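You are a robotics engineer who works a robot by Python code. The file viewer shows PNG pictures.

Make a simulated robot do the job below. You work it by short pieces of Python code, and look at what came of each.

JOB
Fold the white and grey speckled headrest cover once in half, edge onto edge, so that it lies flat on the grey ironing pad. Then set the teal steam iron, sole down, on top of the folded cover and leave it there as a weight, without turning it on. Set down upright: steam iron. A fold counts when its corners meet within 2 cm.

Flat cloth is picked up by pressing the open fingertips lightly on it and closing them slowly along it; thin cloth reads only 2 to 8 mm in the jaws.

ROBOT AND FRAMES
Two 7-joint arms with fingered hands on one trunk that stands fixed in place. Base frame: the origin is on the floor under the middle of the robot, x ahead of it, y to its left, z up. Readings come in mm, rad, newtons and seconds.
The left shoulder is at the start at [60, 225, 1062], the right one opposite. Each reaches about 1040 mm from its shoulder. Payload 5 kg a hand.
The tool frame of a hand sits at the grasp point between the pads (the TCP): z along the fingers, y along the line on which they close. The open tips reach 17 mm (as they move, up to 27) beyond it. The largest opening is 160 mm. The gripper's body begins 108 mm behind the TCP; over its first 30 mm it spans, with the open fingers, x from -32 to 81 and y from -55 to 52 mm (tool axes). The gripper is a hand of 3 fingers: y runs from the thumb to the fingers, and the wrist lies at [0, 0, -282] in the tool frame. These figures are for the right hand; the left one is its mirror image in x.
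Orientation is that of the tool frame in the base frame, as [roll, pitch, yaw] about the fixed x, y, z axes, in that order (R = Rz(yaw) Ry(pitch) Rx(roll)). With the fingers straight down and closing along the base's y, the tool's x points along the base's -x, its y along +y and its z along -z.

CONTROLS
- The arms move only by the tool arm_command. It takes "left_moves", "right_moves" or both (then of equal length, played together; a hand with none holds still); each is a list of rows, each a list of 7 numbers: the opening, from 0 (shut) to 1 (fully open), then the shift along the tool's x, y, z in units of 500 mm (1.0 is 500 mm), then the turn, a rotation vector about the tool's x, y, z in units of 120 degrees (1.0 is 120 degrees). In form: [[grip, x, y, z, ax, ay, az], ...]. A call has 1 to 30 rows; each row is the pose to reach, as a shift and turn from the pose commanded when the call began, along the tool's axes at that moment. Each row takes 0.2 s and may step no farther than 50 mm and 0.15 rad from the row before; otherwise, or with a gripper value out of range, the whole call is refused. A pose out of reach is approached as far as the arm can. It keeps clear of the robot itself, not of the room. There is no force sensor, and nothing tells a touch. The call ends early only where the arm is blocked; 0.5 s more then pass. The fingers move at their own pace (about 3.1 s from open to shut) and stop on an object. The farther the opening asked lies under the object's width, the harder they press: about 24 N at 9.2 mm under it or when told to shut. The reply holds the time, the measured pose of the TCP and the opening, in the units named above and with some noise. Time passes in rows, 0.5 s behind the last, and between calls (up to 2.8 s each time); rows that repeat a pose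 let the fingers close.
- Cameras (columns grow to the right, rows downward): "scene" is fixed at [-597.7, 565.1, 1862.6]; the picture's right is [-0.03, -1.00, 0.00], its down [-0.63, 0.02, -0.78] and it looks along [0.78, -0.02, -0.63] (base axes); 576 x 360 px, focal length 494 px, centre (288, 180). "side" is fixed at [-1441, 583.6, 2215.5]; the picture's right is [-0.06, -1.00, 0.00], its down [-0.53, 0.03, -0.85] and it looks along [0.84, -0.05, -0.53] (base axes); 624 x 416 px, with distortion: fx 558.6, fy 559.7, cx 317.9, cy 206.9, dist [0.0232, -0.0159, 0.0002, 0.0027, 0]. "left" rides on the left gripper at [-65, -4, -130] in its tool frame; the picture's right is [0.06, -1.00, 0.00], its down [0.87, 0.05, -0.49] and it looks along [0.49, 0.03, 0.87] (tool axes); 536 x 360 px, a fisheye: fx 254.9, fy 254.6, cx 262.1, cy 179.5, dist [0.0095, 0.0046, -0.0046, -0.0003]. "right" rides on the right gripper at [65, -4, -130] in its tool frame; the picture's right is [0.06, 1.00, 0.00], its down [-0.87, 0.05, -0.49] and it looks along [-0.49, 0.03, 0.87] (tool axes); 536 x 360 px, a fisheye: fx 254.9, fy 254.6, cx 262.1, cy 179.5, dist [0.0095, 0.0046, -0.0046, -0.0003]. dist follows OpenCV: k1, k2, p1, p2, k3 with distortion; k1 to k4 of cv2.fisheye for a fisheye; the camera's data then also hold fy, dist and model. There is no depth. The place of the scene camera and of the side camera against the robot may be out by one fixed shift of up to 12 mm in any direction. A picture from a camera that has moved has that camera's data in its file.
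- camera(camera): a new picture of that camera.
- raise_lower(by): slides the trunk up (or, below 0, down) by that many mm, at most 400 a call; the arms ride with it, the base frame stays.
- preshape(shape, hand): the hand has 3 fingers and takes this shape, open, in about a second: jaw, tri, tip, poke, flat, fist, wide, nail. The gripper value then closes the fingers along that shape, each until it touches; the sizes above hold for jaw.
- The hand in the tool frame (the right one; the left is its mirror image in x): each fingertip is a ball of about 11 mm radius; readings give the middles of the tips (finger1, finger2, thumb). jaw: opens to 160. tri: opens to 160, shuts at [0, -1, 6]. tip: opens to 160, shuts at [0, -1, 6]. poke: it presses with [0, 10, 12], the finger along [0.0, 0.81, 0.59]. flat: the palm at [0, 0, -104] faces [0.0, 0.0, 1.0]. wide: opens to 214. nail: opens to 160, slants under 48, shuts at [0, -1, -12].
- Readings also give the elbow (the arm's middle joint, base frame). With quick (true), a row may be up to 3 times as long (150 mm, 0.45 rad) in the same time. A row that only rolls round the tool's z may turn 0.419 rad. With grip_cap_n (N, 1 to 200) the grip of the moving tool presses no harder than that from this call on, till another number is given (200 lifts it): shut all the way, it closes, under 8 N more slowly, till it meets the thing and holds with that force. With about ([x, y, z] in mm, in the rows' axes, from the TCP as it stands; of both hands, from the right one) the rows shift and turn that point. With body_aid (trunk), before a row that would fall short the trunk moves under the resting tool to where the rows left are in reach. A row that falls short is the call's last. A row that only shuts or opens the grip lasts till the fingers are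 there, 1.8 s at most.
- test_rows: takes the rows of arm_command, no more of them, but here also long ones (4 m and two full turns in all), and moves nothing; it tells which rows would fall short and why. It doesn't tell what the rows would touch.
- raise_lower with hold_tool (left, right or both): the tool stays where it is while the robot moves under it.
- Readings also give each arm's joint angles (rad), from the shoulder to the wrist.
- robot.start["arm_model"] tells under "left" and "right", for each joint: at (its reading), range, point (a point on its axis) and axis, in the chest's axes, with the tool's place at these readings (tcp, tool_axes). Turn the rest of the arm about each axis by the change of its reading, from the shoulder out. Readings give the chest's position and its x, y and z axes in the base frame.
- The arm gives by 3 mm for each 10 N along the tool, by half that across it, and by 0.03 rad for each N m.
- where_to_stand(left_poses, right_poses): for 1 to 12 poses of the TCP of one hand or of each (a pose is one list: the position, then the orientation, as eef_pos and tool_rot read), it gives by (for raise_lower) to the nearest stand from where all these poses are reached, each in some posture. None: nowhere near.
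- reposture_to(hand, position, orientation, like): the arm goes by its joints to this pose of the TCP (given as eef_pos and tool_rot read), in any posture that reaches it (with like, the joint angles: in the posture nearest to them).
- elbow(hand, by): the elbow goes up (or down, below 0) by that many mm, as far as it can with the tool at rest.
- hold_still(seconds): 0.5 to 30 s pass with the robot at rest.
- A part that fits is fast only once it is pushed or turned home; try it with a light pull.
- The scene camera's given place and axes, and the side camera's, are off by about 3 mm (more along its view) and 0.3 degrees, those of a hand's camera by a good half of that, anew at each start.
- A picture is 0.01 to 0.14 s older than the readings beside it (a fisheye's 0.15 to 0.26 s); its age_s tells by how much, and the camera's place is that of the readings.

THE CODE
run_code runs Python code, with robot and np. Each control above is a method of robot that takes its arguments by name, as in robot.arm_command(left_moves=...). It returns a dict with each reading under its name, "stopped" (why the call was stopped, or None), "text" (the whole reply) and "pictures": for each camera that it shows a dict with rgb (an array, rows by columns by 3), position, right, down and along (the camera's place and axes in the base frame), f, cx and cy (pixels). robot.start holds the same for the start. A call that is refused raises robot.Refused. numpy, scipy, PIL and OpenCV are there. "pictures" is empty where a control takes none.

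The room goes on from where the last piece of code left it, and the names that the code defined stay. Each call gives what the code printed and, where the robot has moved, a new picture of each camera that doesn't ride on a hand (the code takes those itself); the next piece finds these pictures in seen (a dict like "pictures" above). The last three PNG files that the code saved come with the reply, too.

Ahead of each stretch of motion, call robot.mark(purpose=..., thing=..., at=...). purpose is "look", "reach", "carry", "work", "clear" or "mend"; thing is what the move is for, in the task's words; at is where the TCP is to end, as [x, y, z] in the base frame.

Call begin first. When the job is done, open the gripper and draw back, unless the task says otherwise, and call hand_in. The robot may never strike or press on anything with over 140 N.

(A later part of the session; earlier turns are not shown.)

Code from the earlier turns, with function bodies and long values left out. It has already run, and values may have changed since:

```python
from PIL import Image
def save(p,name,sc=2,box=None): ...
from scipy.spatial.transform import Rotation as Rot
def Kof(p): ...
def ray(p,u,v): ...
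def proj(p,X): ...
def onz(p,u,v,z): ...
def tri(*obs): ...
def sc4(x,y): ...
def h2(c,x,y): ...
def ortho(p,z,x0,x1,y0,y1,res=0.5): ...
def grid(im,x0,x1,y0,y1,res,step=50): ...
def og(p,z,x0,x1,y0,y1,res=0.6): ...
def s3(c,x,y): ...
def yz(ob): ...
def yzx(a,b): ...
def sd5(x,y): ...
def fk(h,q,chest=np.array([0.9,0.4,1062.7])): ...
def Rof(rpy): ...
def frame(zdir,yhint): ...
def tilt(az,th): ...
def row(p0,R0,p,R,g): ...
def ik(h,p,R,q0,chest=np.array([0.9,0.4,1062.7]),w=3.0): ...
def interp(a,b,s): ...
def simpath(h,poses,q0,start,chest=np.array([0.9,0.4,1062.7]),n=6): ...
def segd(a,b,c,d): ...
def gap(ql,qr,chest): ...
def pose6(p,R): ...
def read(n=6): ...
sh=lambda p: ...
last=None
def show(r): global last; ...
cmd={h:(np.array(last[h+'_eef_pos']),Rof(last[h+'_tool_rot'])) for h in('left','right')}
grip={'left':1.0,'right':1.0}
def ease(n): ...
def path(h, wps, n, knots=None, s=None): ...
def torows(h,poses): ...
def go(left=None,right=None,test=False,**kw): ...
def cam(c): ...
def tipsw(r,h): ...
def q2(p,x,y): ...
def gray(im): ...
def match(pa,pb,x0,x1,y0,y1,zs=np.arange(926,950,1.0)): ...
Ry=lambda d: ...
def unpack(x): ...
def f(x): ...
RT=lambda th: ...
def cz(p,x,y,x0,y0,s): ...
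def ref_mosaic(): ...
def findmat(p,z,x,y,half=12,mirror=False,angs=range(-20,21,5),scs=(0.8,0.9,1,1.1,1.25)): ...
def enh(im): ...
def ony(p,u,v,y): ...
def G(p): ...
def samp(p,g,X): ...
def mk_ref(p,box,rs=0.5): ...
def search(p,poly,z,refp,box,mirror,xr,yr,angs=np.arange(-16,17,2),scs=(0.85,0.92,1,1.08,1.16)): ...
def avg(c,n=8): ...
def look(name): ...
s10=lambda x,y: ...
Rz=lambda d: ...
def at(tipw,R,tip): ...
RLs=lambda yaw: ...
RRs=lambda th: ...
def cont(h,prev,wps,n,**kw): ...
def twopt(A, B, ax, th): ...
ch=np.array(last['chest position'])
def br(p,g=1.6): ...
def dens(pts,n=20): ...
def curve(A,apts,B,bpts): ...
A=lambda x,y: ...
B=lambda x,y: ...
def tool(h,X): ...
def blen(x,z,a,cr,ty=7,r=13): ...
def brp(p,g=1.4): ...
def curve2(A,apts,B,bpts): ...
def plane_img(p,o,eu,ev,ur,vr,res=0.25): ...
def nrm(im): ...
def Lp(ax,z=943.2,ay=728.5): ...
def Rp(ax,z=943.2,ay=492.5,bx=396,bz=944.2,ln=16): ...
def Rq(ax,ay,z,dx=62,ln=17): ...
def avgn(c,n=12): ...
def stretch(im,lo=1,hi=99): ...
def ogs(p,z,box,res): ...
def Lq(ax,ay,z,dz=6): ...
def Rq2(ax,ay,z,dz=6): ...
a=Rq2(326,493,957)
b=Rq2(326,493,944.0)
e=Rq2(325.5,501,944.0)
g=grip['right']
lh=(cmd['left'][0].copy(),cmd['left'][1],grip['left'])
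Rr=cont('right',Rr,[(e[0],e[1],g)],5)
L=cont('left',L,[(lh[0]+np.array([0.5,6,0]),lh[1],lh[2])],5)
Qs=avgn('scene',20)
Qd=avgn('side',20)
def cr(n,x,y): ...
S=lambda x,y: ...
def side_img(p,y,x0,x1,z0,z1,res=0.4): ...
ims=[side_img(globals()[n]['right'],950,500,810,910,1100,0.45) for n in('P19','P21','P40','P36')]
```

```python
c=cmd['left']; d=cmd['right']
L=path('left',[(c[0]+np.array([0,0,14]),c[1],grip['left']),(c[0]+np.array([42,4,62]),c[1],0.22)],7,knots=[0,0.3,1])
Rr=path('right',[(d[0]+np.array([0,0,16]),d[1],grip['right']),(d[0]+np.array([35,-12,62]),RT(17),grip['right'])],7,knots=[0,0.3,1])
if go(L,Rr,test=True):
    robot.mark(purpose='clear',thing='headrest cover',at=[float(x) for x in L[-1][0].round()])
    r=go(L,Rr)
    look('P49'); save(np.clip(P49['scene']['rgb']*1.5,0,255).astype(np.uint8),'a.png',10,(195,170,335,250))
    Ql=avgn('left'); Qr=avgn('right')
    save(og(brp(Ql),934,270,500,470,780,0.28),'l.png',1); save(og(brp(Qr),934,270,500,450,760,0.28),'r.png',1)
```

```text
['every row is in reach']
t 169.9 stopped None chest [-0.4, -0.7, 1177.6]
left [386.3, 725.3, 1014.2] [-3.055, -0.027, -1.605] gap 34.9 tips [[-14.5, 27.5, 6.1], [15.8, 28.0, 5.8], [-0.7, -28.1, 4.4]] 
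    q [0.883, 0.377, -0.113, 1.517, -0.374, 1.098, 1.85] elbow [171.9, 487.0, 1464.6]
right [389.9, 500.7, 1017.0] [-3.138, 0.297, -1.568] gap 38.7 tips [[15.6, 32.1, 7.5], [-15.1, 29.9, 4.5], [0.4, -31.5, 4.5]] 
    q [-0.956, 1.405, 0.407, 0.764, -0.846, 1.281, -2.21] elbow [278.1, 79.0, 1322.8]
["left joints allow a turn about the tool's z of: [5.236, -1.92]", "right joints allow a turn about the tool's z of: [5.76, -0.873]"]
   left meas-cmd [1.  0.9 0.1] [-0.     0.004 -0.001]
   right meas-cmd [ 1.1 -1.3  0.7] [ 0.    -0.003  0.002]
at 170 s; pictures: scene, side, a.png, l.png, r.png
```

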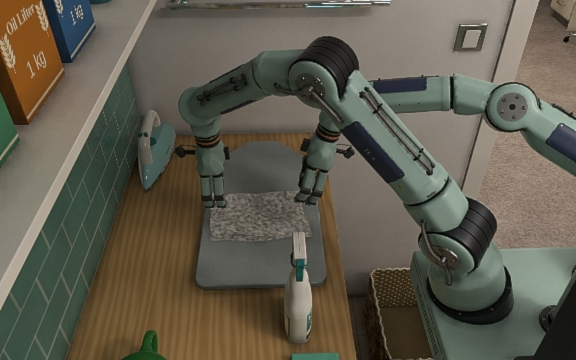

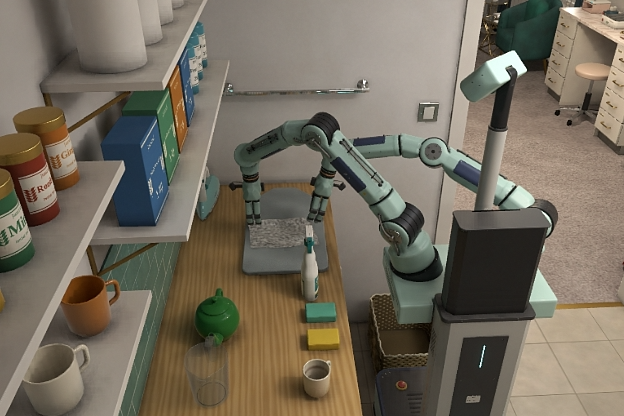

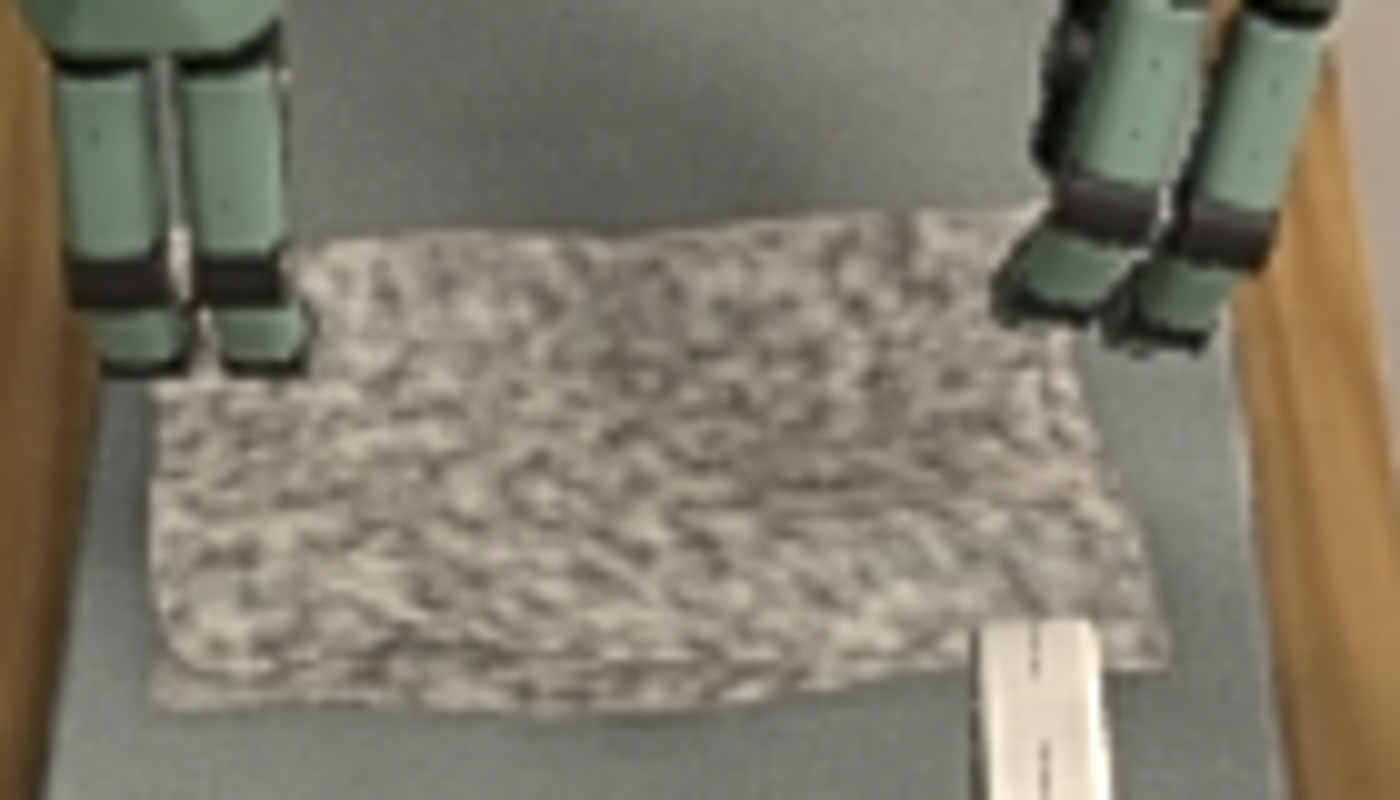

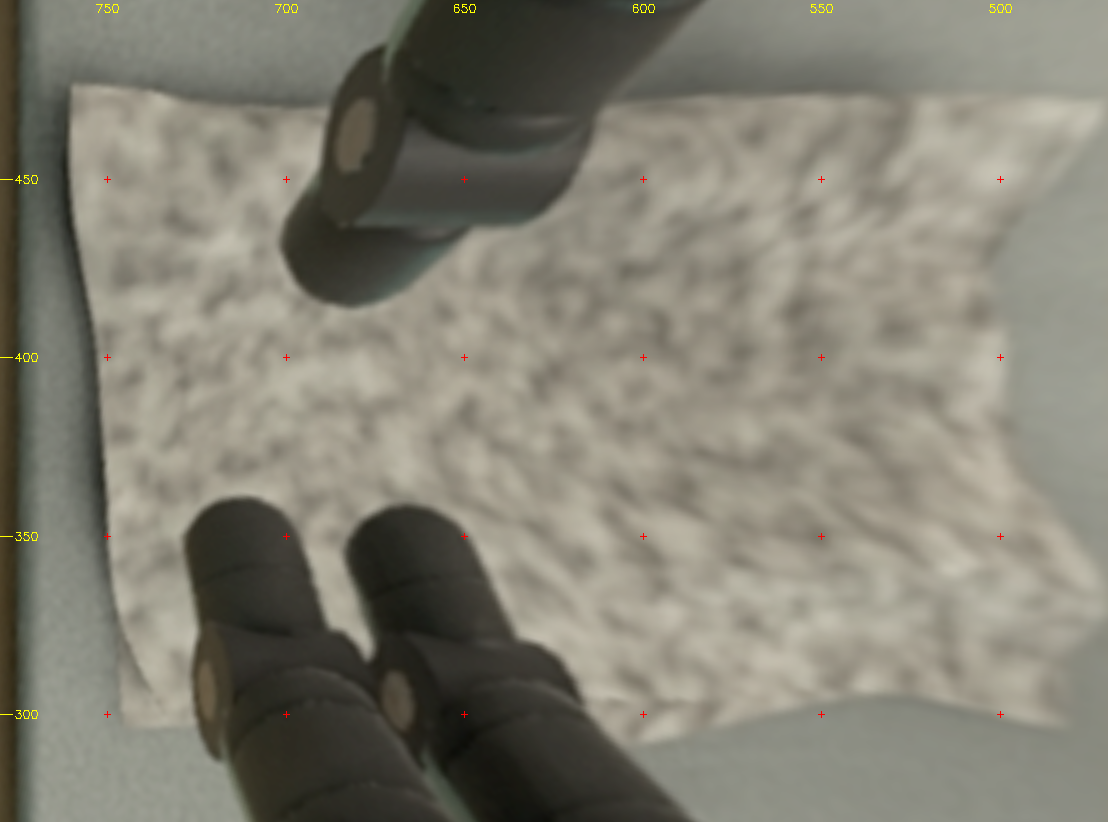

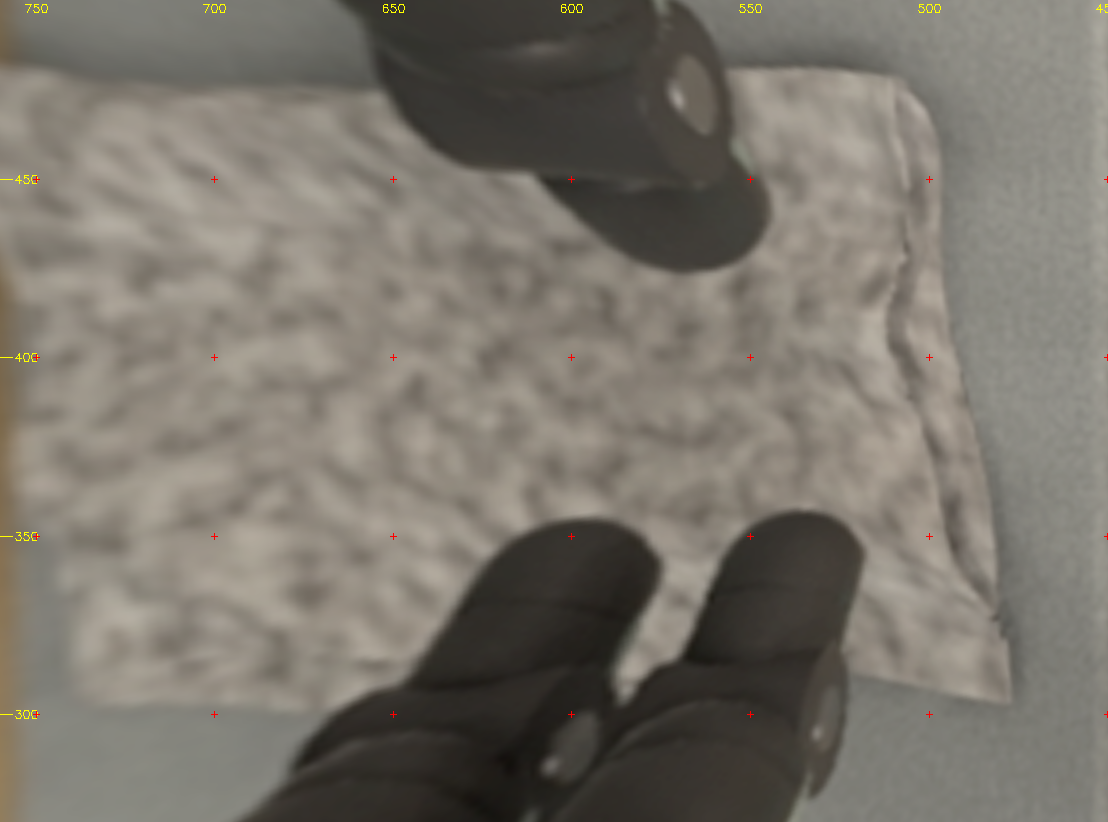

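```python
Qs=avgn('scene',16)
box=(280,380,690,770)
a=np.hstack([ogs(p,934,box,0.2) for p in(Ql,Qr,Qs)])
Image.fromarray(a).save('l.png')
def Riron(th,al,psi=0):
    th,al=np.radians([th,al]); z=np.array([np.sin(al),np.cos(al)*np.sin(th),-np.cos(al)*np.cos(th)]); y=np.array([0,-np.cos(th),-np.sin(th)])
    return Rz(psi)@np.stack([np.cross(y,z),y,z],1)
RG=Riron(51,23); G=np.array([688,954,1040.])
print(RG.round(2))
ws=[(np.array([480,790,1080.]),Rot.from_rotvec(0.6*Rot.from_matrix(RG@cmd['left'][1].T).as_rotvec()).as_matrix()@cmd['left'][1]),(G-90*RG[:,2],RG),(G,RG),(G+[-5,-5,50],RG),(np.array([560,800,1110.]),Riron(51,23,-25)),(np.array([450,680,1110.]),Riron(51,23,-65)),(np.array([385,600,1090.]),Riron(51,23,-90)),(np.array([385,600,1055.]),Riron(51,23,-90))]
q=simpath('left',ws,last['left_joint angles'],cmd['left'],ch)
print([ (j['range']) for j in robot.start['arm_model']['left']['joints']] if 'joints' in robot.start['arm_model']['left'] else robot.start['arm_model']['left'])
print(robot.start['right_eef_pos'],robot.start['right_tool_rot'],robot.start['left_eef_pos'],robot.start['left_tool_rot'])
save(og(Qs,925,490,860,860,1030,0.4),'a.png',1)
```

```text
[[ 0.92  0.    0.39]
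 [-0.3  -0.63  0.72]
 [ 0.25 -0.78 -0.58]]
left [ 480.  790. 1080.] err 0.0 q [ 0.7   0.27 -0.26  1.7   0.02  0.32  2.73] elbow [ 163.  448. 1497.] wrist [ 355.  679. 1307.]
left [ 653.  890. 1092.] err 0.1 q [ 0.16  0.96 -1.22  1.17  0.98  0.31  3.  ] elbow [ 387.  384. 1353.] wrist [ 543.  688. 1255.]
left [ 688.  954. 1040.] err 8.2 q [ 0.42  1.39 -1.9   0.75  1.57  0.76  3.  ] elbow [ 405.  435. 1189.] wrist [ 568.  751. 1201.]
left [ 683.  949. 1090.] err 5.4 q [ 0.4   1.36 -2.03  0.76  1.57  0.89  3.  ] elbow [ 406.  433. 1206.] wrist [ 567.  746. 1252.]
left [ 560.  800. 1110.] err 0.0 q [ 0.02  1.25 -1.9   1.74  1.81  1.47  1.6 ] elbow [ 437.  314. 1291.] wrist [ 375.  664. 1273.]
left [ 450.  680. 1110.] err 0.0 q [ 0.12  0.71 -1.59  1.9   1.07  1.92  0.55] elbow [ 316.  395. 1439.] wrist [ 221.  695. 1273.]
left [ 385.  600. 1090.] err 0.0 q [ 0.29  0.52 -1.33  1.89  0.6   1.98  0.19] elbow [ 247.  433. 1467.] wrist [ 183.  710. 1253.]
left [ 385.  600. 1055.] err 0.0 q [ 0.37  0.58 -1.27  1.91  0.65  1.98  0.12] elbow [ 262.  448. 1446.] wrist [ 183.  710. 1218.]
{'at': [0.31154, -0.04643, 0.07383, 1.57429, -0.9245, 1.85406, 0.74473], 'range': [[-2.25147, 2.25147], [-1.46608, 2.05949], [-2.56563, 2.56563], [0.03491, 2.56563], [-2.86234, 2.86234], [-2.86234, 2.86234], [-3.00197, 3.00197]], 'point': [[59.9, 166.1, -160.3], [59.9, 224.7, 0.1], [54.6, 264.3, 113.8], [79.9, 366.1, 377.6], [188.1, 405.5, 409.7], [421.4, 462.2, 400.0], [421.5, 462.2, 330.0]], 'axis': [[-0.0001, 0.3428, 0.9394], [-0.3065, 0.8942, -0.3263], [0.0443, -0.329, -0.9433], [-0.2356, 0.9141, -0.3299], [-0.971, -0.2357, 0.0404], [-0.6368, 0.5869, 0.5001], [-0.0002, -0.0001, 1.0]], 'slides': [False, False, False, False, False, False, False], 'tcp': [421.5, 462.2, 118.3], 'tool_axes': [[-1.0, 0.0001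, -0.0002], [0.0001, 1.0, 0.0001], [0.0002, 0.0001, -1.0]]}
[528.5, 62.1, 1176.5] [3.14, 0.0, 3.14] [421.2, 462.0, 1179.0] [-3.142, 0.0, -3.141]
at 170 s; pictures: l.png, a.png
```

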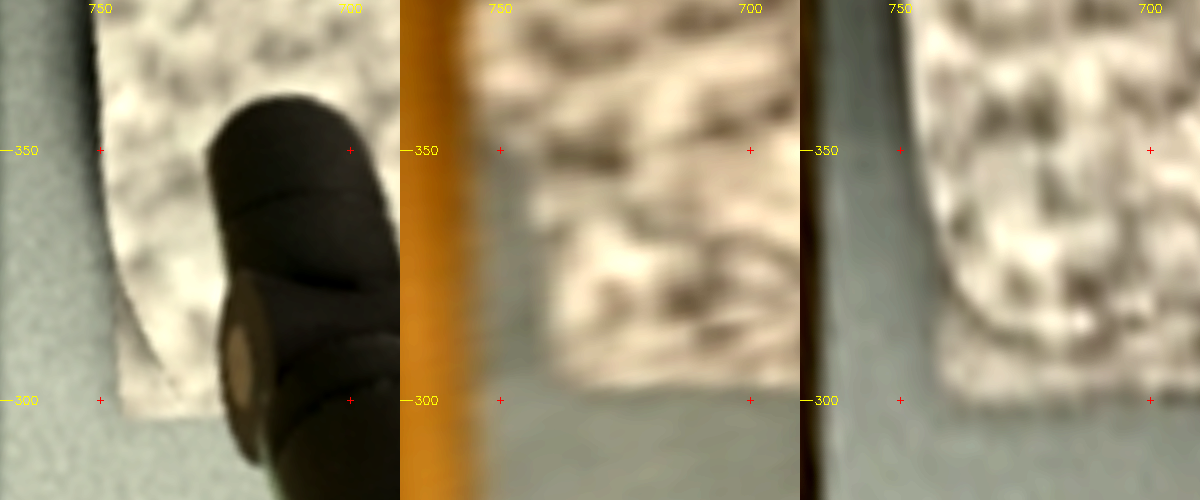

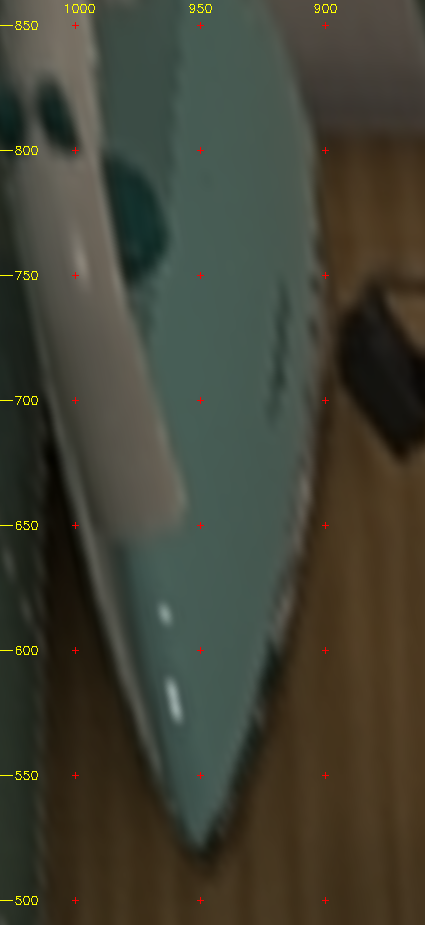

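```python
FL=np.diag([-1,-1,1.])
def seq(th,al,flip,psi=-90,G=np.array([688,954,1040.])):
    F=FL if flip else np.eye(3); RG=Riron(th,al)@F
    rv=Rot.from_matrix(RG@cmd['left'][1].T).as_rotvec()
    return [(np.array([440,760,1070.]),Rot.from_rotvec(0.3*rv).as_matrix()@cmd['left'][1]),(np.array([540,820,1100.]),Rot.from_rotvec(0.7*rv).as_matrix()@cmd['left'][1]),(G-90*RG[:,2],RG),(G,RG),(G+[-5,-5,50],RG),(np.array([560,800,1110.]),Riron(th,al,psi*0.28)@F),(np.array([450,680,1110.]),Riron(th,al,psi*0.7)@F),(np.array([385,600,1090.]),Riron(th,al,psi)@F),(np.array([385,600,1055.]),Riron(th,al,psi)@F)]
for flip in (0,1):
    ws=seq(51,23,flip); print('flip',flip)
    go([(p,R,0.3) for p,R in ws],None,test=True)
    q=simpath('left',ws,last['left_joint angles'],cmd['left'],ch)
```

```text
flip 0
['left hand would fall short: row 3, 4, 5, 6 (row 3: the arm would meet the other arm; short by 28.0 mm and 0.105 rad; another posture of the arm reaches the last pose; with body_aid the robot looks for a place from which the rows are in reach)']
left [ 440.  760. 1070.] err 0.0 q [ 0.86  0.28 -0.13  1.56 -0.15  0.81  2.23] elbow [ 155.  463. 1488.] wrist [ 349.  717. 1333.]
left [ 540.  820. 1100.] err 0.0 q [ 0.51  0.38 -0.43  1.55 -0.01  0.29  3.  ] elbow [ 210.  445. 1479.] wrist [ 412.  685. 1312.]
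left [ 653.  890. 1092.] err 0.1 q [ 0.16  0.96 -1.22  1.17  0.98  0.31  3.  ] elbow [ 387.  384. 1353.] wrist [ 543.  688. 1255.]
left [ 688.  954. 1040.] err 8.2 q [ 0.42  1.39 -1.9   0.75  1.57  0.76  3.  ] elbow [ 405.  435. 1189.] wrist [ 568.  751. 1201.]
left [ 683.  949. 1090.] err 5.4 q [ 0.4   1.36 -2.03  0.76  1.57  0.89  3.  ] elbow [ 406.  433. 1206.] wrist [ 567.  746. 1252.]
left [ 560.  800. 1110.] err 0.0 q [ 0.02  1.25 -1.9   1.74  1.8   1.47  1.59] elbow [ 437.  315. 1291.] wrist [ 375.  664. 1273.]
left [ 450.  680. 1110.] err 0.0 q [ 0.09  0.72 -1.62  1.92  1.1   1.91  0.57] elbow [ 321.  388. 1438.] wrist [ 220.  687. 1273.]
left [ 385.  600. 1090.] err 0.0 q [ 0.29  0.52 -1.33  1.89  0.6   1.98  0.19] elbow [ 247.  433. 1467.] wrist [ 183.  710. 1253.]
left [ 385.  600. 1055.] err 0.0 q [ 0.37  0.58 -1.27  1.91  0.65  1.98  0.12] elbow [ 262.  448. 1446.] wrist [ 183.  710. 1218.]
flip 1
['every row is in reach']
left [ 440.  760. 1070.] err 0.0 q [ 0.68  0.36 -0.14  1.47 -0.75  1.03  1.77] elbow [ 194.  458. 1477.] wrist [ 434.  682. 1341.]
left [ 540.  820. 1100.] err 0.0 q [ 0.54  0.45 -0.2   1.43 -1.17  0.73  1.68] elbow [ 236.  450. 1462.] wrist [ 495.  646. 1317.]
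left [ 653.  890. 1092.] err 0.0 q [ 0.58  0.68 -0.21  1.17 -1.37  0.4   1.54] elbow [ 291.  477. 1391.] wrist [ 543.  688. 1255.]
left [ 688.  954. 1040.] err 0.0 q [ 0.76  0.98  0.03  0.67 -1.17  0.53  1.09] elbow [ 317.  521. 1274.] wrist [ 578.  752. 1203.]
left [ 683.  949. 1090.] err 0.0 q [ 0.75  0.89  0.05  0.71 -1.15  0.58  1.02] elbow [ 308.  517. 1306.] wrist [ 573.  748. 1253.]
left [ 560.  800. 1110.] err 0.0 q [ 0.48  0.35 -0.51  1.74 -1.07 -0.29  1.29] elbow [ 202.  440. 1488.] wrist [ 375.  665. 1273.]
left [ 450.  680. 1110.] err 0.0 q [ 0.71  0.19 -0.55  1.92 -1.55 -1.08  1.51] elbow [ 130.  439. 1511.] wrist [ 221.  687. 1273.]
left [ 385.  600. 1090.] err 0.0 q [ 0.82  0.24 -0.55  1.89 -1.68 -1.53  1.45] elbow [ 133.  457. 1498.] wrist [ 184.  710. 1253.]
left [ 385.  600. 1055.] err 0.0 q [ 0.84  0.31 -0.55  1.91 -1.64 -1.51  1.36] elbow [ 148.  474. 1482.] wrist [ 184.  710. 1218.]
at 170 s; pictures: scene, side
```

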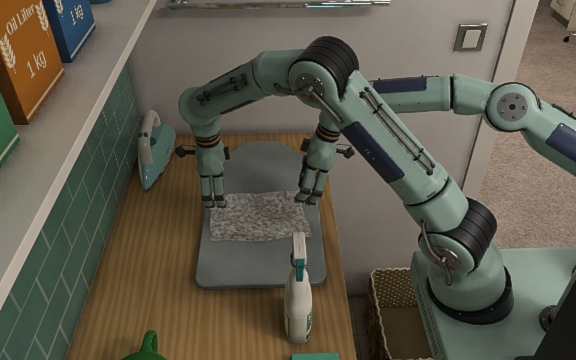

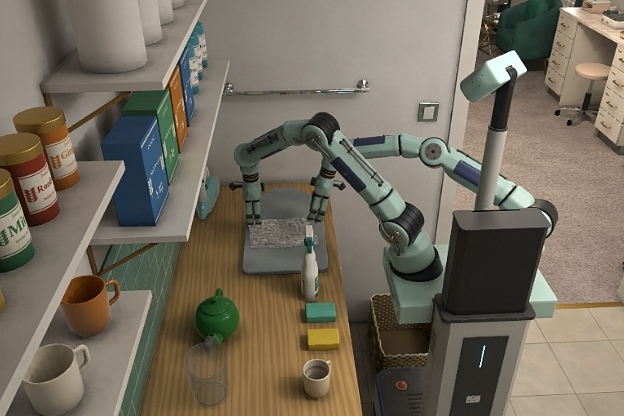

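```python
RG=Riron(51,23)@FL; G=np.array([688,954,1040.])
rv=Rot.from_matrix(RG@cmd['left'][1].T).as_rotvec(); print(np.linalg.norm(rv))
R0=cmd['left'][1]
Lw=[((470,775,1078.),Rot.from_rotvec(0.38*rv).as_matrix()@R0,0.27),((585,840,1108.),Rot.from_rotvec(0.8*rv).as_matrix()@R0,0.32),(G-85*RG[:,2],RG,0.34)]
L=path('left',Lw,24)
Rr=path('right',[((395,420,1060.),RT(15),grip['right']),((400,300,1085.),RT(12),grip['right'])],14)
Rr=Rr+[Rr[-1]]*(len(L)-len(Rr))
ql,qr=np.array(last['left_joint angles']),np.array(last['right_joint angles']); gm=[]
for a,b in zip(L,Rr):
    ql,_=ik('left',a[0],a[1],ql,ch); qr,_=ik('right',b[0],b[1],qr,ch); gm.append(gap(ql,qr,ch).min())
print(gm)
if min(gm)>130 and go(L,Rr,test=True):
    robot.mark(purpose='reach',thing='steam iron',at=[float(x) for x in L[-1][0].round()])
    r=go(L,Rr)
    look('P50')
```

```text
1.950008527486
[np.float64(225.0), np.float64(234.0), np.float64(245.0), np.float64(248.0), np.float64(251.0), np.float64(252.0), np.float64(253.0), np.float64(253.0), np.float64(255.0), np.float64(257.0), np.float64(260.0), np.float64(261.0), np.float64(260.0), np.float64(257.0), np.float64(253.0), np.float64(249.0), np.float64(245.0), np.float64(241.0), np.float64(238.0), np.float64(235.0), np.float64(234.0), np.float64(232.0), np.float64(232.0), np.float64(232.0)]
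['every row is in reach']
t 175.0 stopped None chest [-0.4, -0.5, 1177.4]
left [655.3, 894.8, 1090.0] [2.21, 0.249, 2.825] gap 52.6 tips [[-14.1, 38.0, 7.3], [14.5, 36.8, 7.0], [0.5, -39.9, 5.5]] 
    q [0.586, 0.698, -0.22, 1.141, -1.34, 0.398, 1.518] elbow [294.9, 475.6, 1385.7]
right [398.8, 300.4, 1086.0] [3.141, 0.214, -1.576] gap 38.7 tips [[15.6, 32.1, 7.5], [-15.1, 29.9, 4.5], [0.4, -31.5, 4.5]] 
    q [-0.705, 0.894, 0.426, 1.51, -0.803, 1.136, -2.124] elbow [306.2, -85.5, 1467.6]
["left joints allow a turn about the tool's z of: [4.538, -3.316]", "right joints allow a turn about the tool's z of: [6.283, -1.047]"]
   left meas-cmd [0.5 1.6 0.8] [ 0.001 -0.001  0.002]
   right meas-cmd [-1.2  0.4  1. ] [ 0.005  0.001 -0.005]
at 175 s; pictures: scene, side, l.png, r.png, a.png
```

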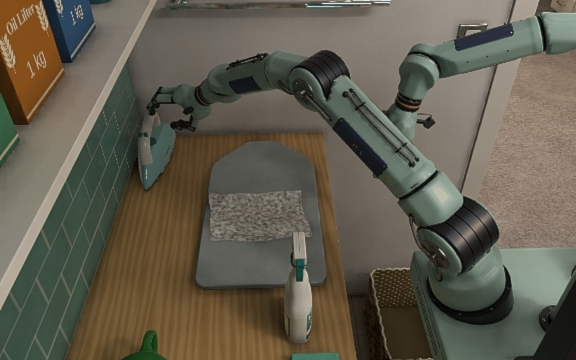

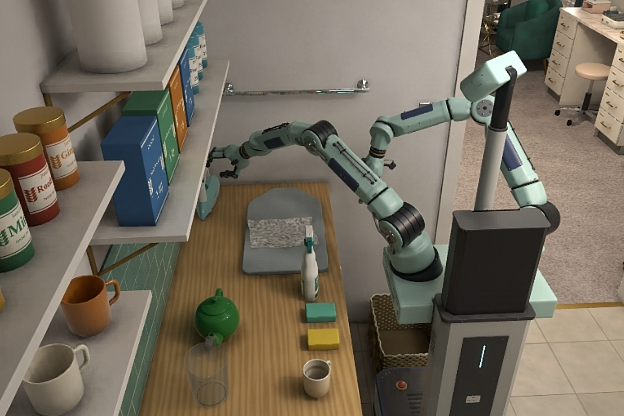

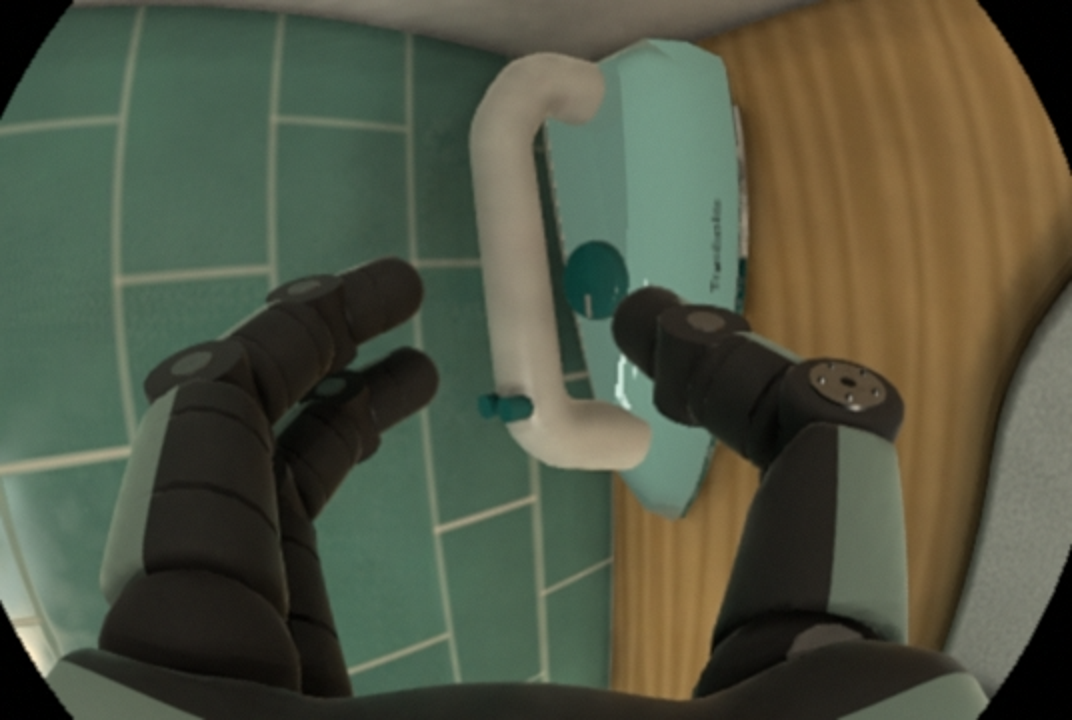

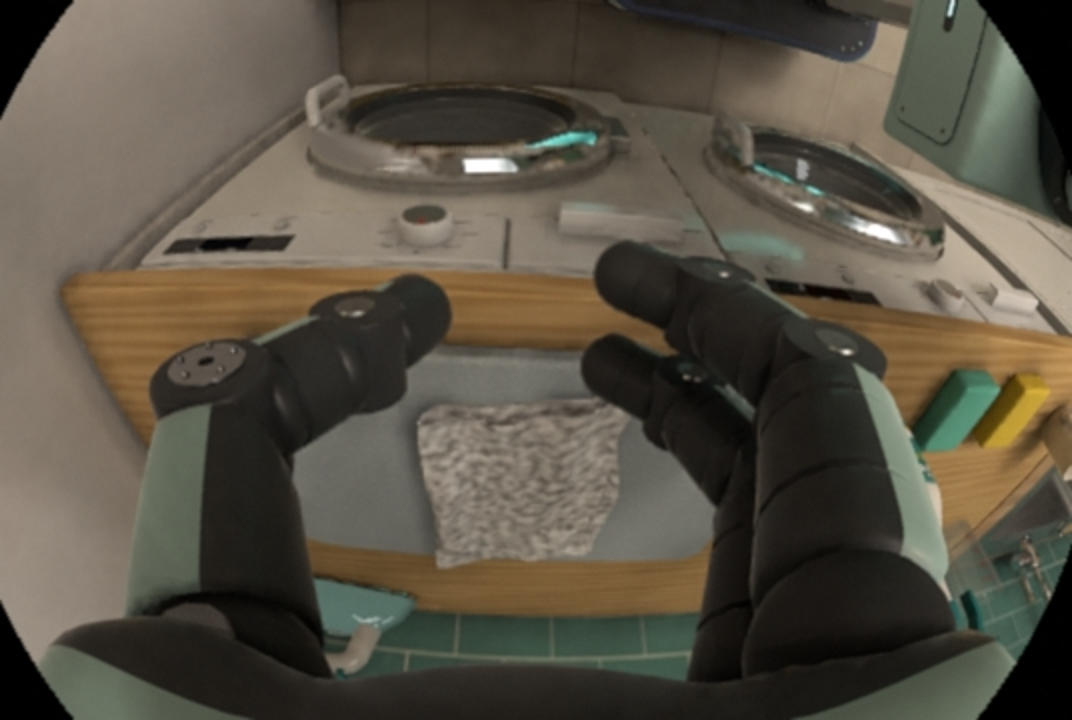

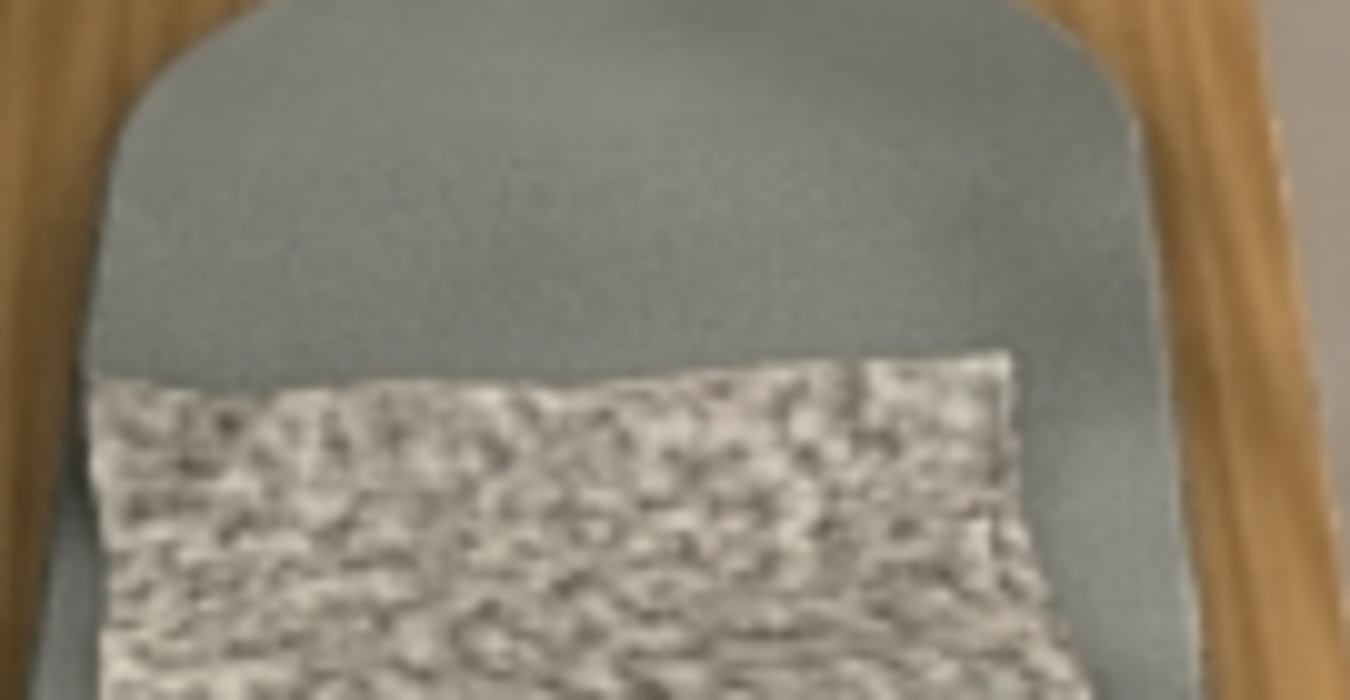

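```python
Ql=avgn('left'); Qs=avgn('scene',16); Qi=Ql
save(stretch(Ql['rgb'][10:270,220:390],0.1,99.9),'l.png',5)
Lq2=lambda x,y:q2(Ql,x,y)
S0_=lambda x,y: cz(P49['scene'],x,y,120,100,11)
print('near button',tri(Lq2(512,408),cr('P40',820,652),cr('P21',295,658),cr('P20',1293,305)),tri(Lq2(512,408),S0_(283,378)))
print('far button',tri(Lq2(487,405),S0_(218,382)))
print('dial',tri(Lq2(595,279),cr('P21',232,503),cr('P20',1230,147)),tri(Lq2(595,279),S0_(345,445)))
print('tip',onz(*Lq2(681,518),923),tri(Lq2(681,518),S0_(287,1000)))
# handle silhouettes -> planes
for v in (150,200,250,300,350):
    row=Ql['rgb'][v//2].astype(float); rg=row[:,0]-row[:,1]; us=np.where(rg[225:290]>0)[0]+225
    u0,u1=us.min()-.5,us.max()+.5
    o,d0=ray(Ql,u0,v//2); _,d1=ray(Ql,u1,v//2); dm=(d0+d1)/np.linalg.norm(d0+d1); half=np.arccos(d0@d1)/2
    print(v,u0,u1,[ ((o+dm*(y-o[1])/dm[1]).round(1).tolist(), round(float(2*np.sin(half)*(y-o[1])/dm[1]),1)) for y in(950,955,960)])
```

```text
near button (array([ 622.4,  953.3, 1051.5]), [4.8, 1.3, 0.5, 3.8]) (array([ 619.1,  947.6, 1056.4]), [1.6, 1.6])
far button (array([ 618.1,  964.8, 1056.9]), [2.3, 2.3])
dial (array([677.2, 963.5, 988.6]), [3.7, 1.6, 2.4]) (array([672.3, 951.7, 998.8]), [2.3, 2.3])
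tip [520.7122792 956.9419203 923.       ] (array([521.3, 953.3, 923.2]), [2.9, 2.9])
150 237.5 266.5 [([728.9, 950.0, 1053.1], 24.6), ([730.8, 955.0, 1049.4], 25.3), ([732.8, 960.0, 1045.8], 26.0)]
200 239.5 269.5 [([706.8, 950.0, 1051.9], 25.2), ([708.1, 955.0, 1048.2], 25.9), ([709.3, 960.0, 1044.5], 26.7)]
250 242.5 272.5 [([685.3, 950.0, 1050.2], 25.2), ([686.0, 955.0, 1046.4], 25.9), ([686.6, 960.0, 1042.7], 26.6)]
300 245.5 276.5 [([664.1, 950.0, 1047.9], 26.2), ([664.1, 955.0, 1044.1], 26.9), ([664.1, 960.0, 1040.3], 27.7)]
350 248.5 279.5 [([642.6, 950.0, 1046.2], 26.5), ([642.0, 955.0, 1042.3], 27.2), ([641.4, 960.0, 1038.5], 28.0)]
at 175 s; pictures: l.png
```

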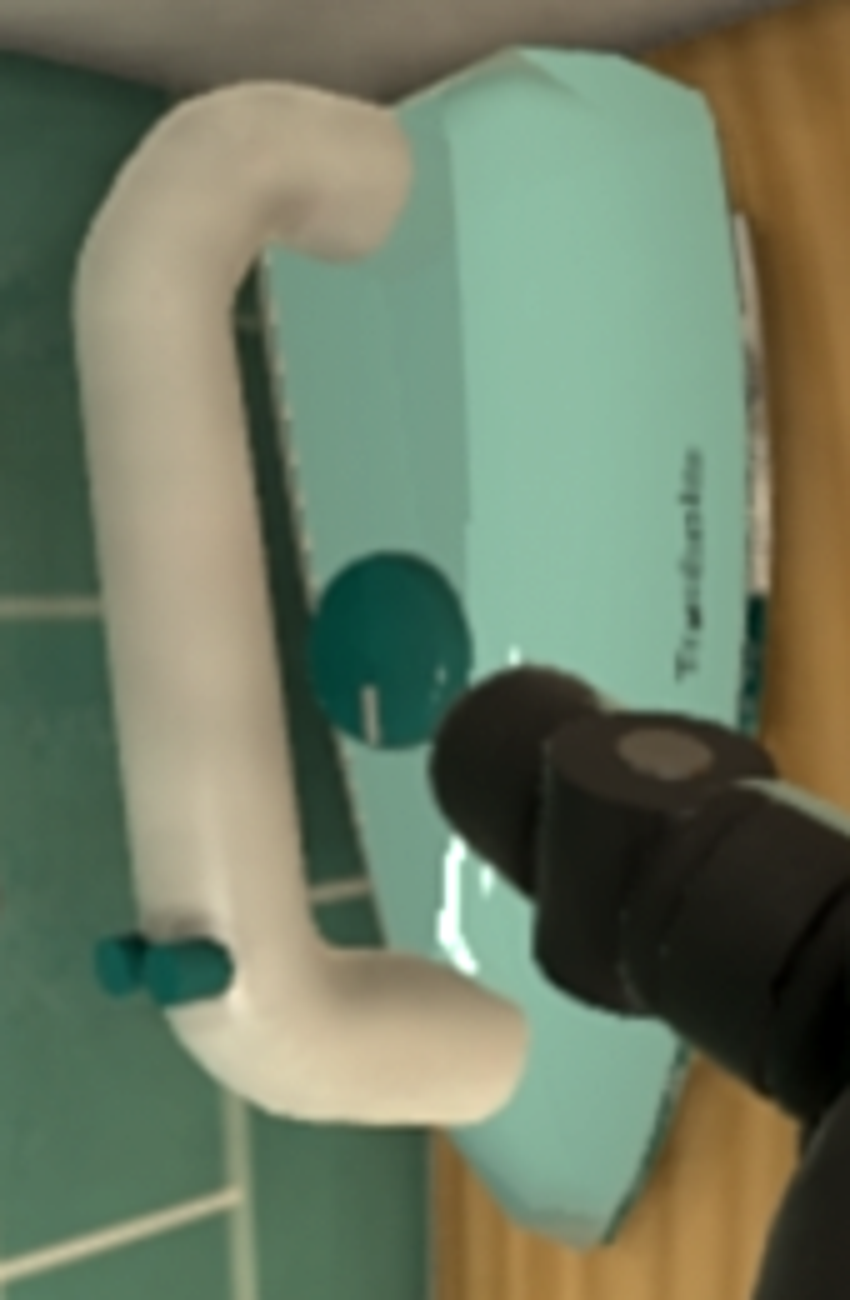

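```python
tw=tipsw(last,'left'); print('tips px',(proj(Ql,tw)*2).round())
print('wall',onz(*Lq2(612,600),920),'sole edge',onz(*Lq2(748,260),921),onz(*Lq2(738,108),921),'counter end',onz(*Lq2(750,25),920))
up=-RG[:,1]
B=np.array([690,958.,1044.])
t=B+up*7-30*RG[:,2]
L=path('left',[(t,RG,0.33)],7)
if go(L,None,test=True):
    robot.mark(purpose='reach',thing='steam iron',at=[float(x) for x in t.round()])
    r=go(L,None)
    Q2=avgn('left'); save(stretch(Q2['rgb'][0:300,180:400],0.1,99.9),'l.png',4)
    print('tips px',((proj(Q2,tipsw(r,'left'))-[180,0])*4).round())
```

```text
tips px [[393. 284.]
 [412. 367.]
 [656. 316.]]
wall [ 426.7227759  1021.49575424  920.        ] sole edge [681.83872586 911.26229624 921.        ] [769.07548775 908.05286762 921.        ] counter end [818.79797991 891.58258657 920.        ]
Traceback (most recent call last):
  File "code115", line 7, in <module>
    if go(L,None,test=True):
       ~~^^^^^^^^^^^^^^^^^^
  File "code12", line 25, in go
    if left is not None: a['left_moves']=torows('left',left)
                                         ~~~~~~^^^^^^^^^^^^^
  File "code12", line 22, in torows
    def torows(h,poses): return [[float(x) for x in row(*cmd[h],p,R,g)] for p,R,g in poses]
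                                                    ~~~^^^^^^^^^^^^^^^
TypeError: 'numpy.ndarray' object is not callable
at 175 s; pictures: none, as the robot has not moved
```

```python
def row(p0,R0,p,R,g):
    return [g,*(R0.T@(np.asarray(p,float)-p0)/500),*(Rot.from_matrix(R0.T@R).as_rotvec()/np.radians(120))]
up=-RG[:,1]
B=np.array([690,960,1042.7])
t=B+up*7-32*RG[:,2]
L=path('left',[(t,RG,0.33)],7)
print(np.round(torows('left',L)[-1],3))
if go(L,None,test=True):
    robot.mark(purpose='reach',thing='steam iron',at=[float(x) for x in t.round()])
    r=go(L,None)
    Q2=avgn('left'); save(stretch(Q2['rgb'][0:300,180:400],0.1,99.9),'l.png',4)
    print('tips px',((proj(Q2,tipsw(r,'left'))-[180,0])*4).round())
```

```text
[ 0.33  -0.001 -0.002  0.113 -0.    -0.    -0.   ]
['every row is in reach']
t 176.7 stopped None chest [-0.3, -0.6, 1177.4]
left [677.5, 933.6, 1054.2] [2.211, 0.25, 2.827] gap 53.0 tips [[-14.1, 38.0, 7.3], [14.5, 36.8, 7.0], [0.5, -39.9, 5.5]] 
    q [0.702, 0.864, -0.091, 0.871, -1.211, 0.456, 1.276] elbow [309.5, 506.9, 1322.8]
right [398.9, 300.4, 1086.0] [3.141, 0.214, -1.576] gap 38.7 tips [[15.6, 32.1, 7.5], [-15.1, 29.9, 4.5], [0.4, -31.5, 4.5]] 
    q [-0.705, 0.894, 0.426, 1.51, -0.805, 1.136, -2.122] elbow [306.2, -85.5, 1467.6]
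["left joints allow a turn about the tool's z of: [4.189, -3.142]"]
   left meas-cmd [ 0.   0.9 -1.6] [-0.    -0.002  0.004]
   right meas-cmd [-1.1  0.4  1. ] [ 0.005  0.001 -0.005]
tips px [[ 73. 574.]
 [110. 740.]
 [598. 639.]]
at 177 s; pictures: scene, side, l.png
```

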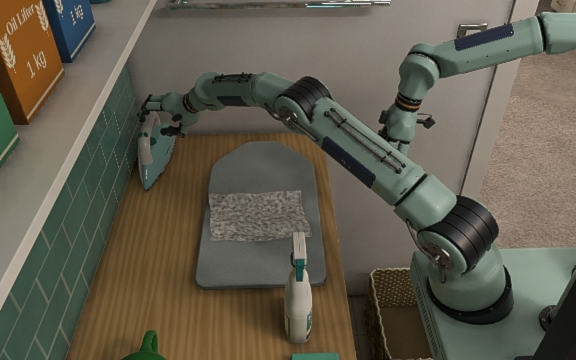

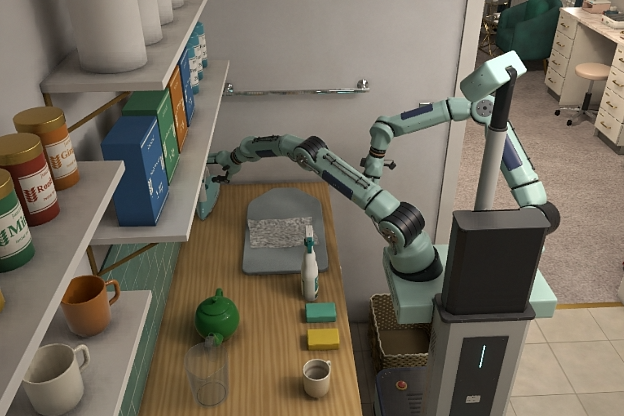

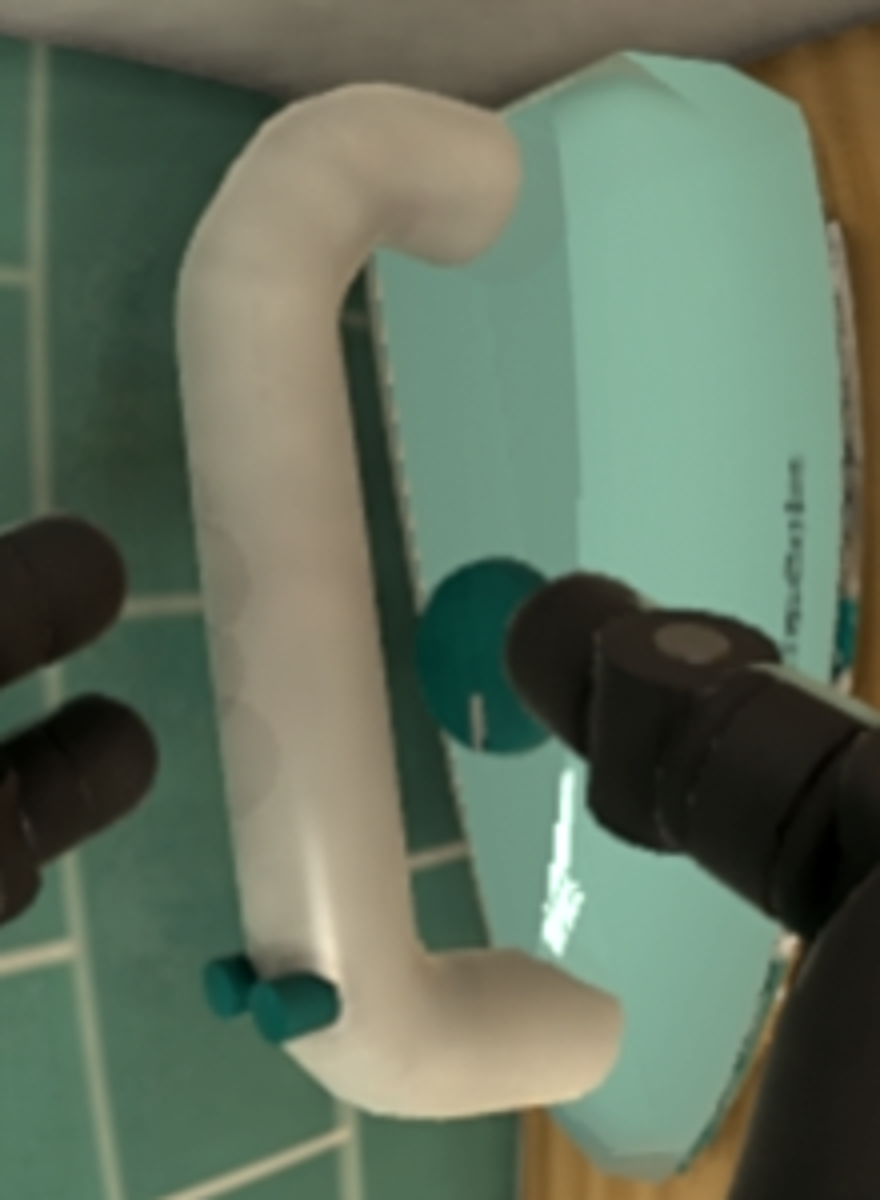

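```python
I1=lambda x,y: cz(Qi,x,y,220,10,5); I2=lambda x,y: cz(Q2,x,y,180,0,4)
print('near btn top',tri(I1(163,972),I2(270,1012)))
print('far btn top',tri(I1(112,966),I2(222,987)))
print('dial mark in',tri(I1(370,688),I2(475,695)),'out',tri(I1(374,743),I2(479,750)))
print('rear body corner',tri(I1(518,50),I2(622,54)),tri(I1(705,95),I2(800,105)))
print('sole rear',tri(I1(740,213),I2(833,223)))
print('wall joint',tri(I1(240,1193),I2(347,1133)))
def sil(p,v,ua,ub):
    rw=p['rgb'][v].astype(float); rg=rw[:,0]-rw[:,1]; us=np.where(rg[ua:ub]>-8)[0]+ua
    u0,u1=us.min()-.5,us.max()+.5
    o,d0=ray(p,u0,v); _,d1=ray(p,u1,v); dm=(d0+d1)/np.linalg.norm(d0+d1); return o,dm,np.arccos(d0@d1)/2,(u0,u1)
for p,vs,ua,ub in((Qi,(100,125,150),225,285),(Q2,(115,135,150,170,190),220,282)):
    for v in vs:
        o,dm,half,uu=sil(p,v,ua,ub); print(v,uu,[((o+dm*(y-o[1])/dm[1]).round(1).tolist(), round(float(2*np.sin(half)*(y-o[1])/dm[1]),1)) for y in(955,960,965)])
```

```text
near btn top (array([ 617.9,  956.6, 1055.2]), [0.4, 0.4])
far btn top (array([ 615.6,  978. , 1052. ]), [0.5, 0.5])
dial mark in (array([665.6, 972. , 987.3]), [0.2, 0.2]) out (array([653.9, 970. , 988.8]), [0.2, 0.2])
rear body corner (array([803.2, 930.6, 970.5]), [0.6, 0.6]) (array([802.1, 912. , 924. ]), [0.4, 0.4])
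sole rear (array([774.8, 913.3, 913. ]), [0.1, 0.1])
wall joint (array([ 535.9, 1029.5,  985. ]), [0.2, 0.2])
100 (np.float64(236.5), np.float64(277.5)) [([708.3, 955.0, 1045.5], 35.7), ([709.6, 960.0, 1041.7], 36.7), ([710.9, 965.0, 1037.9], 37.7)]
125 (np.float64(239.5), np.float64(281.5)) [([686.1, 955.0, 1043.2], 36.5), ([686.7, 960.0, 1039.3], 37.6), ([687.4, 965.0, 1035.5], 38.6)]
150 (np.float64(242.5), np.float64(277.5)) [([664.2, 955.0, 1045.2], 30.3), ([664.2, 960.0, 1041.4], 31.2), ([664.2, 965.0, 1037.7], 32.0)]
115 (np.float64(226.5), np.float64(279.5)) [([710.9, 955.0, 1044.3], 35.1), ([711.8, 960.0, 1040.7], 36.4), ([712.7, 965.0, 1037.1], 37.7)]
135 (np.float64(229.5), np.float64(281.5)) [([697.4, 955.0, 1043.2], 34.5), ([697.8, 960.0, 1039.5], 35.8), ([698.2, 965.0, 1035.8], 37.0)]
150 (np.float64(219.5), np.float64(274.5)) [([687.6, 955.0, 1050.6], 35.6), ([687.6, 960.0, 1047.2], 36.9), ([687.7, 965.0, 1043.8], 38.2)]
170 (np.float64(233.5), np.float64(276.5)) [([674.0, 955.0, 1045.1], 28.5), ([673.6, 960.0, 1041.5], 29.6), ([673.1, 965.0, 1037.9], 30.6)]
190 (np.float64(236.5), np.float64(278.5)) [([660.4, 955.0, 1044.0], 28.2), ([659.4, 960.0, 1040.3], 29.3), ([658.5, 965.0, 1036.7], 30.3)]
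at 177 s; pictures: none, as the robot has not moved
```

```python
B=np.array([690,961,1042.0]); zt=RG[:,2]
L=path('left',[(B+up*7.5+zt*0.5,RG,0.32)],6)
for off,g in((5,0.275),(2.8,0.235),(1.2,0.2),(0.8,0.16),(0.8,0.12),(0.8,0.08),(0.8,0.08)):
    L.append((B+up*off+zt*1.0,RG,g))
if go(L,None,test=True):
    robot.mark(purpose='reach',thing='steam iron',at=[float(x) for x in L[-1][0].round()])
    r=go(L,None)
    print(tipsw(r,'left').round(1))
    Q3=avgn('left'); save(Q3,'l.png',2); Qs=avgn('scene'); save(stretch(Qs['rgb'][85:200,120:230],0.2,99.9),'a.png',9)
```

```text
['every row is in reach']
t 180.1 stopped None chest [-0.2, -0.5, 1177.4]
left [692.4, 961.3, 1039.6] [2.208, 0.25, 2.824] gap 28.4 tips [[-14.9, 21.8, 6.6], [14.9, 20.0, 4.3], [0.1, -24.0, 5.1]] 
    q [0.77, 1.019, 0.04, 0.576, -1.112, 0.557, 0.997] elbow [320.3, 523.4, 1256.8]
right [399.2, 299.1, 1085.9] [3.141, 0.214, -1.576] gap 38.7 tips [[15.6, 32.1, 7.5], [-15.1, 29.9, 4.5], [0.4, -31.5, 4.5]] 
    q [-0.705, 0.892, 0.428, 1.51, -0.803, 1.138, -2.126] elbow [305.1, -88.8, 1467.1]
["left joints allow a turn about the tool's z of: [4.014, -2.094]"]
   left meas-cmd [ 2.   0.1 -1.2] [ 0.003 -0.002  0.002]
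   right meas-cmd [-0.8 -0.9  0.9] [ 0.005  0.001 -0.005]
[[ 708.6  975.2 1056.5]
 [ 680.3  981.4 1049. ]
 [ 694.4  949.9 1017.9]]
at 180 s; pictures: scene, side, l.png, a.png
```

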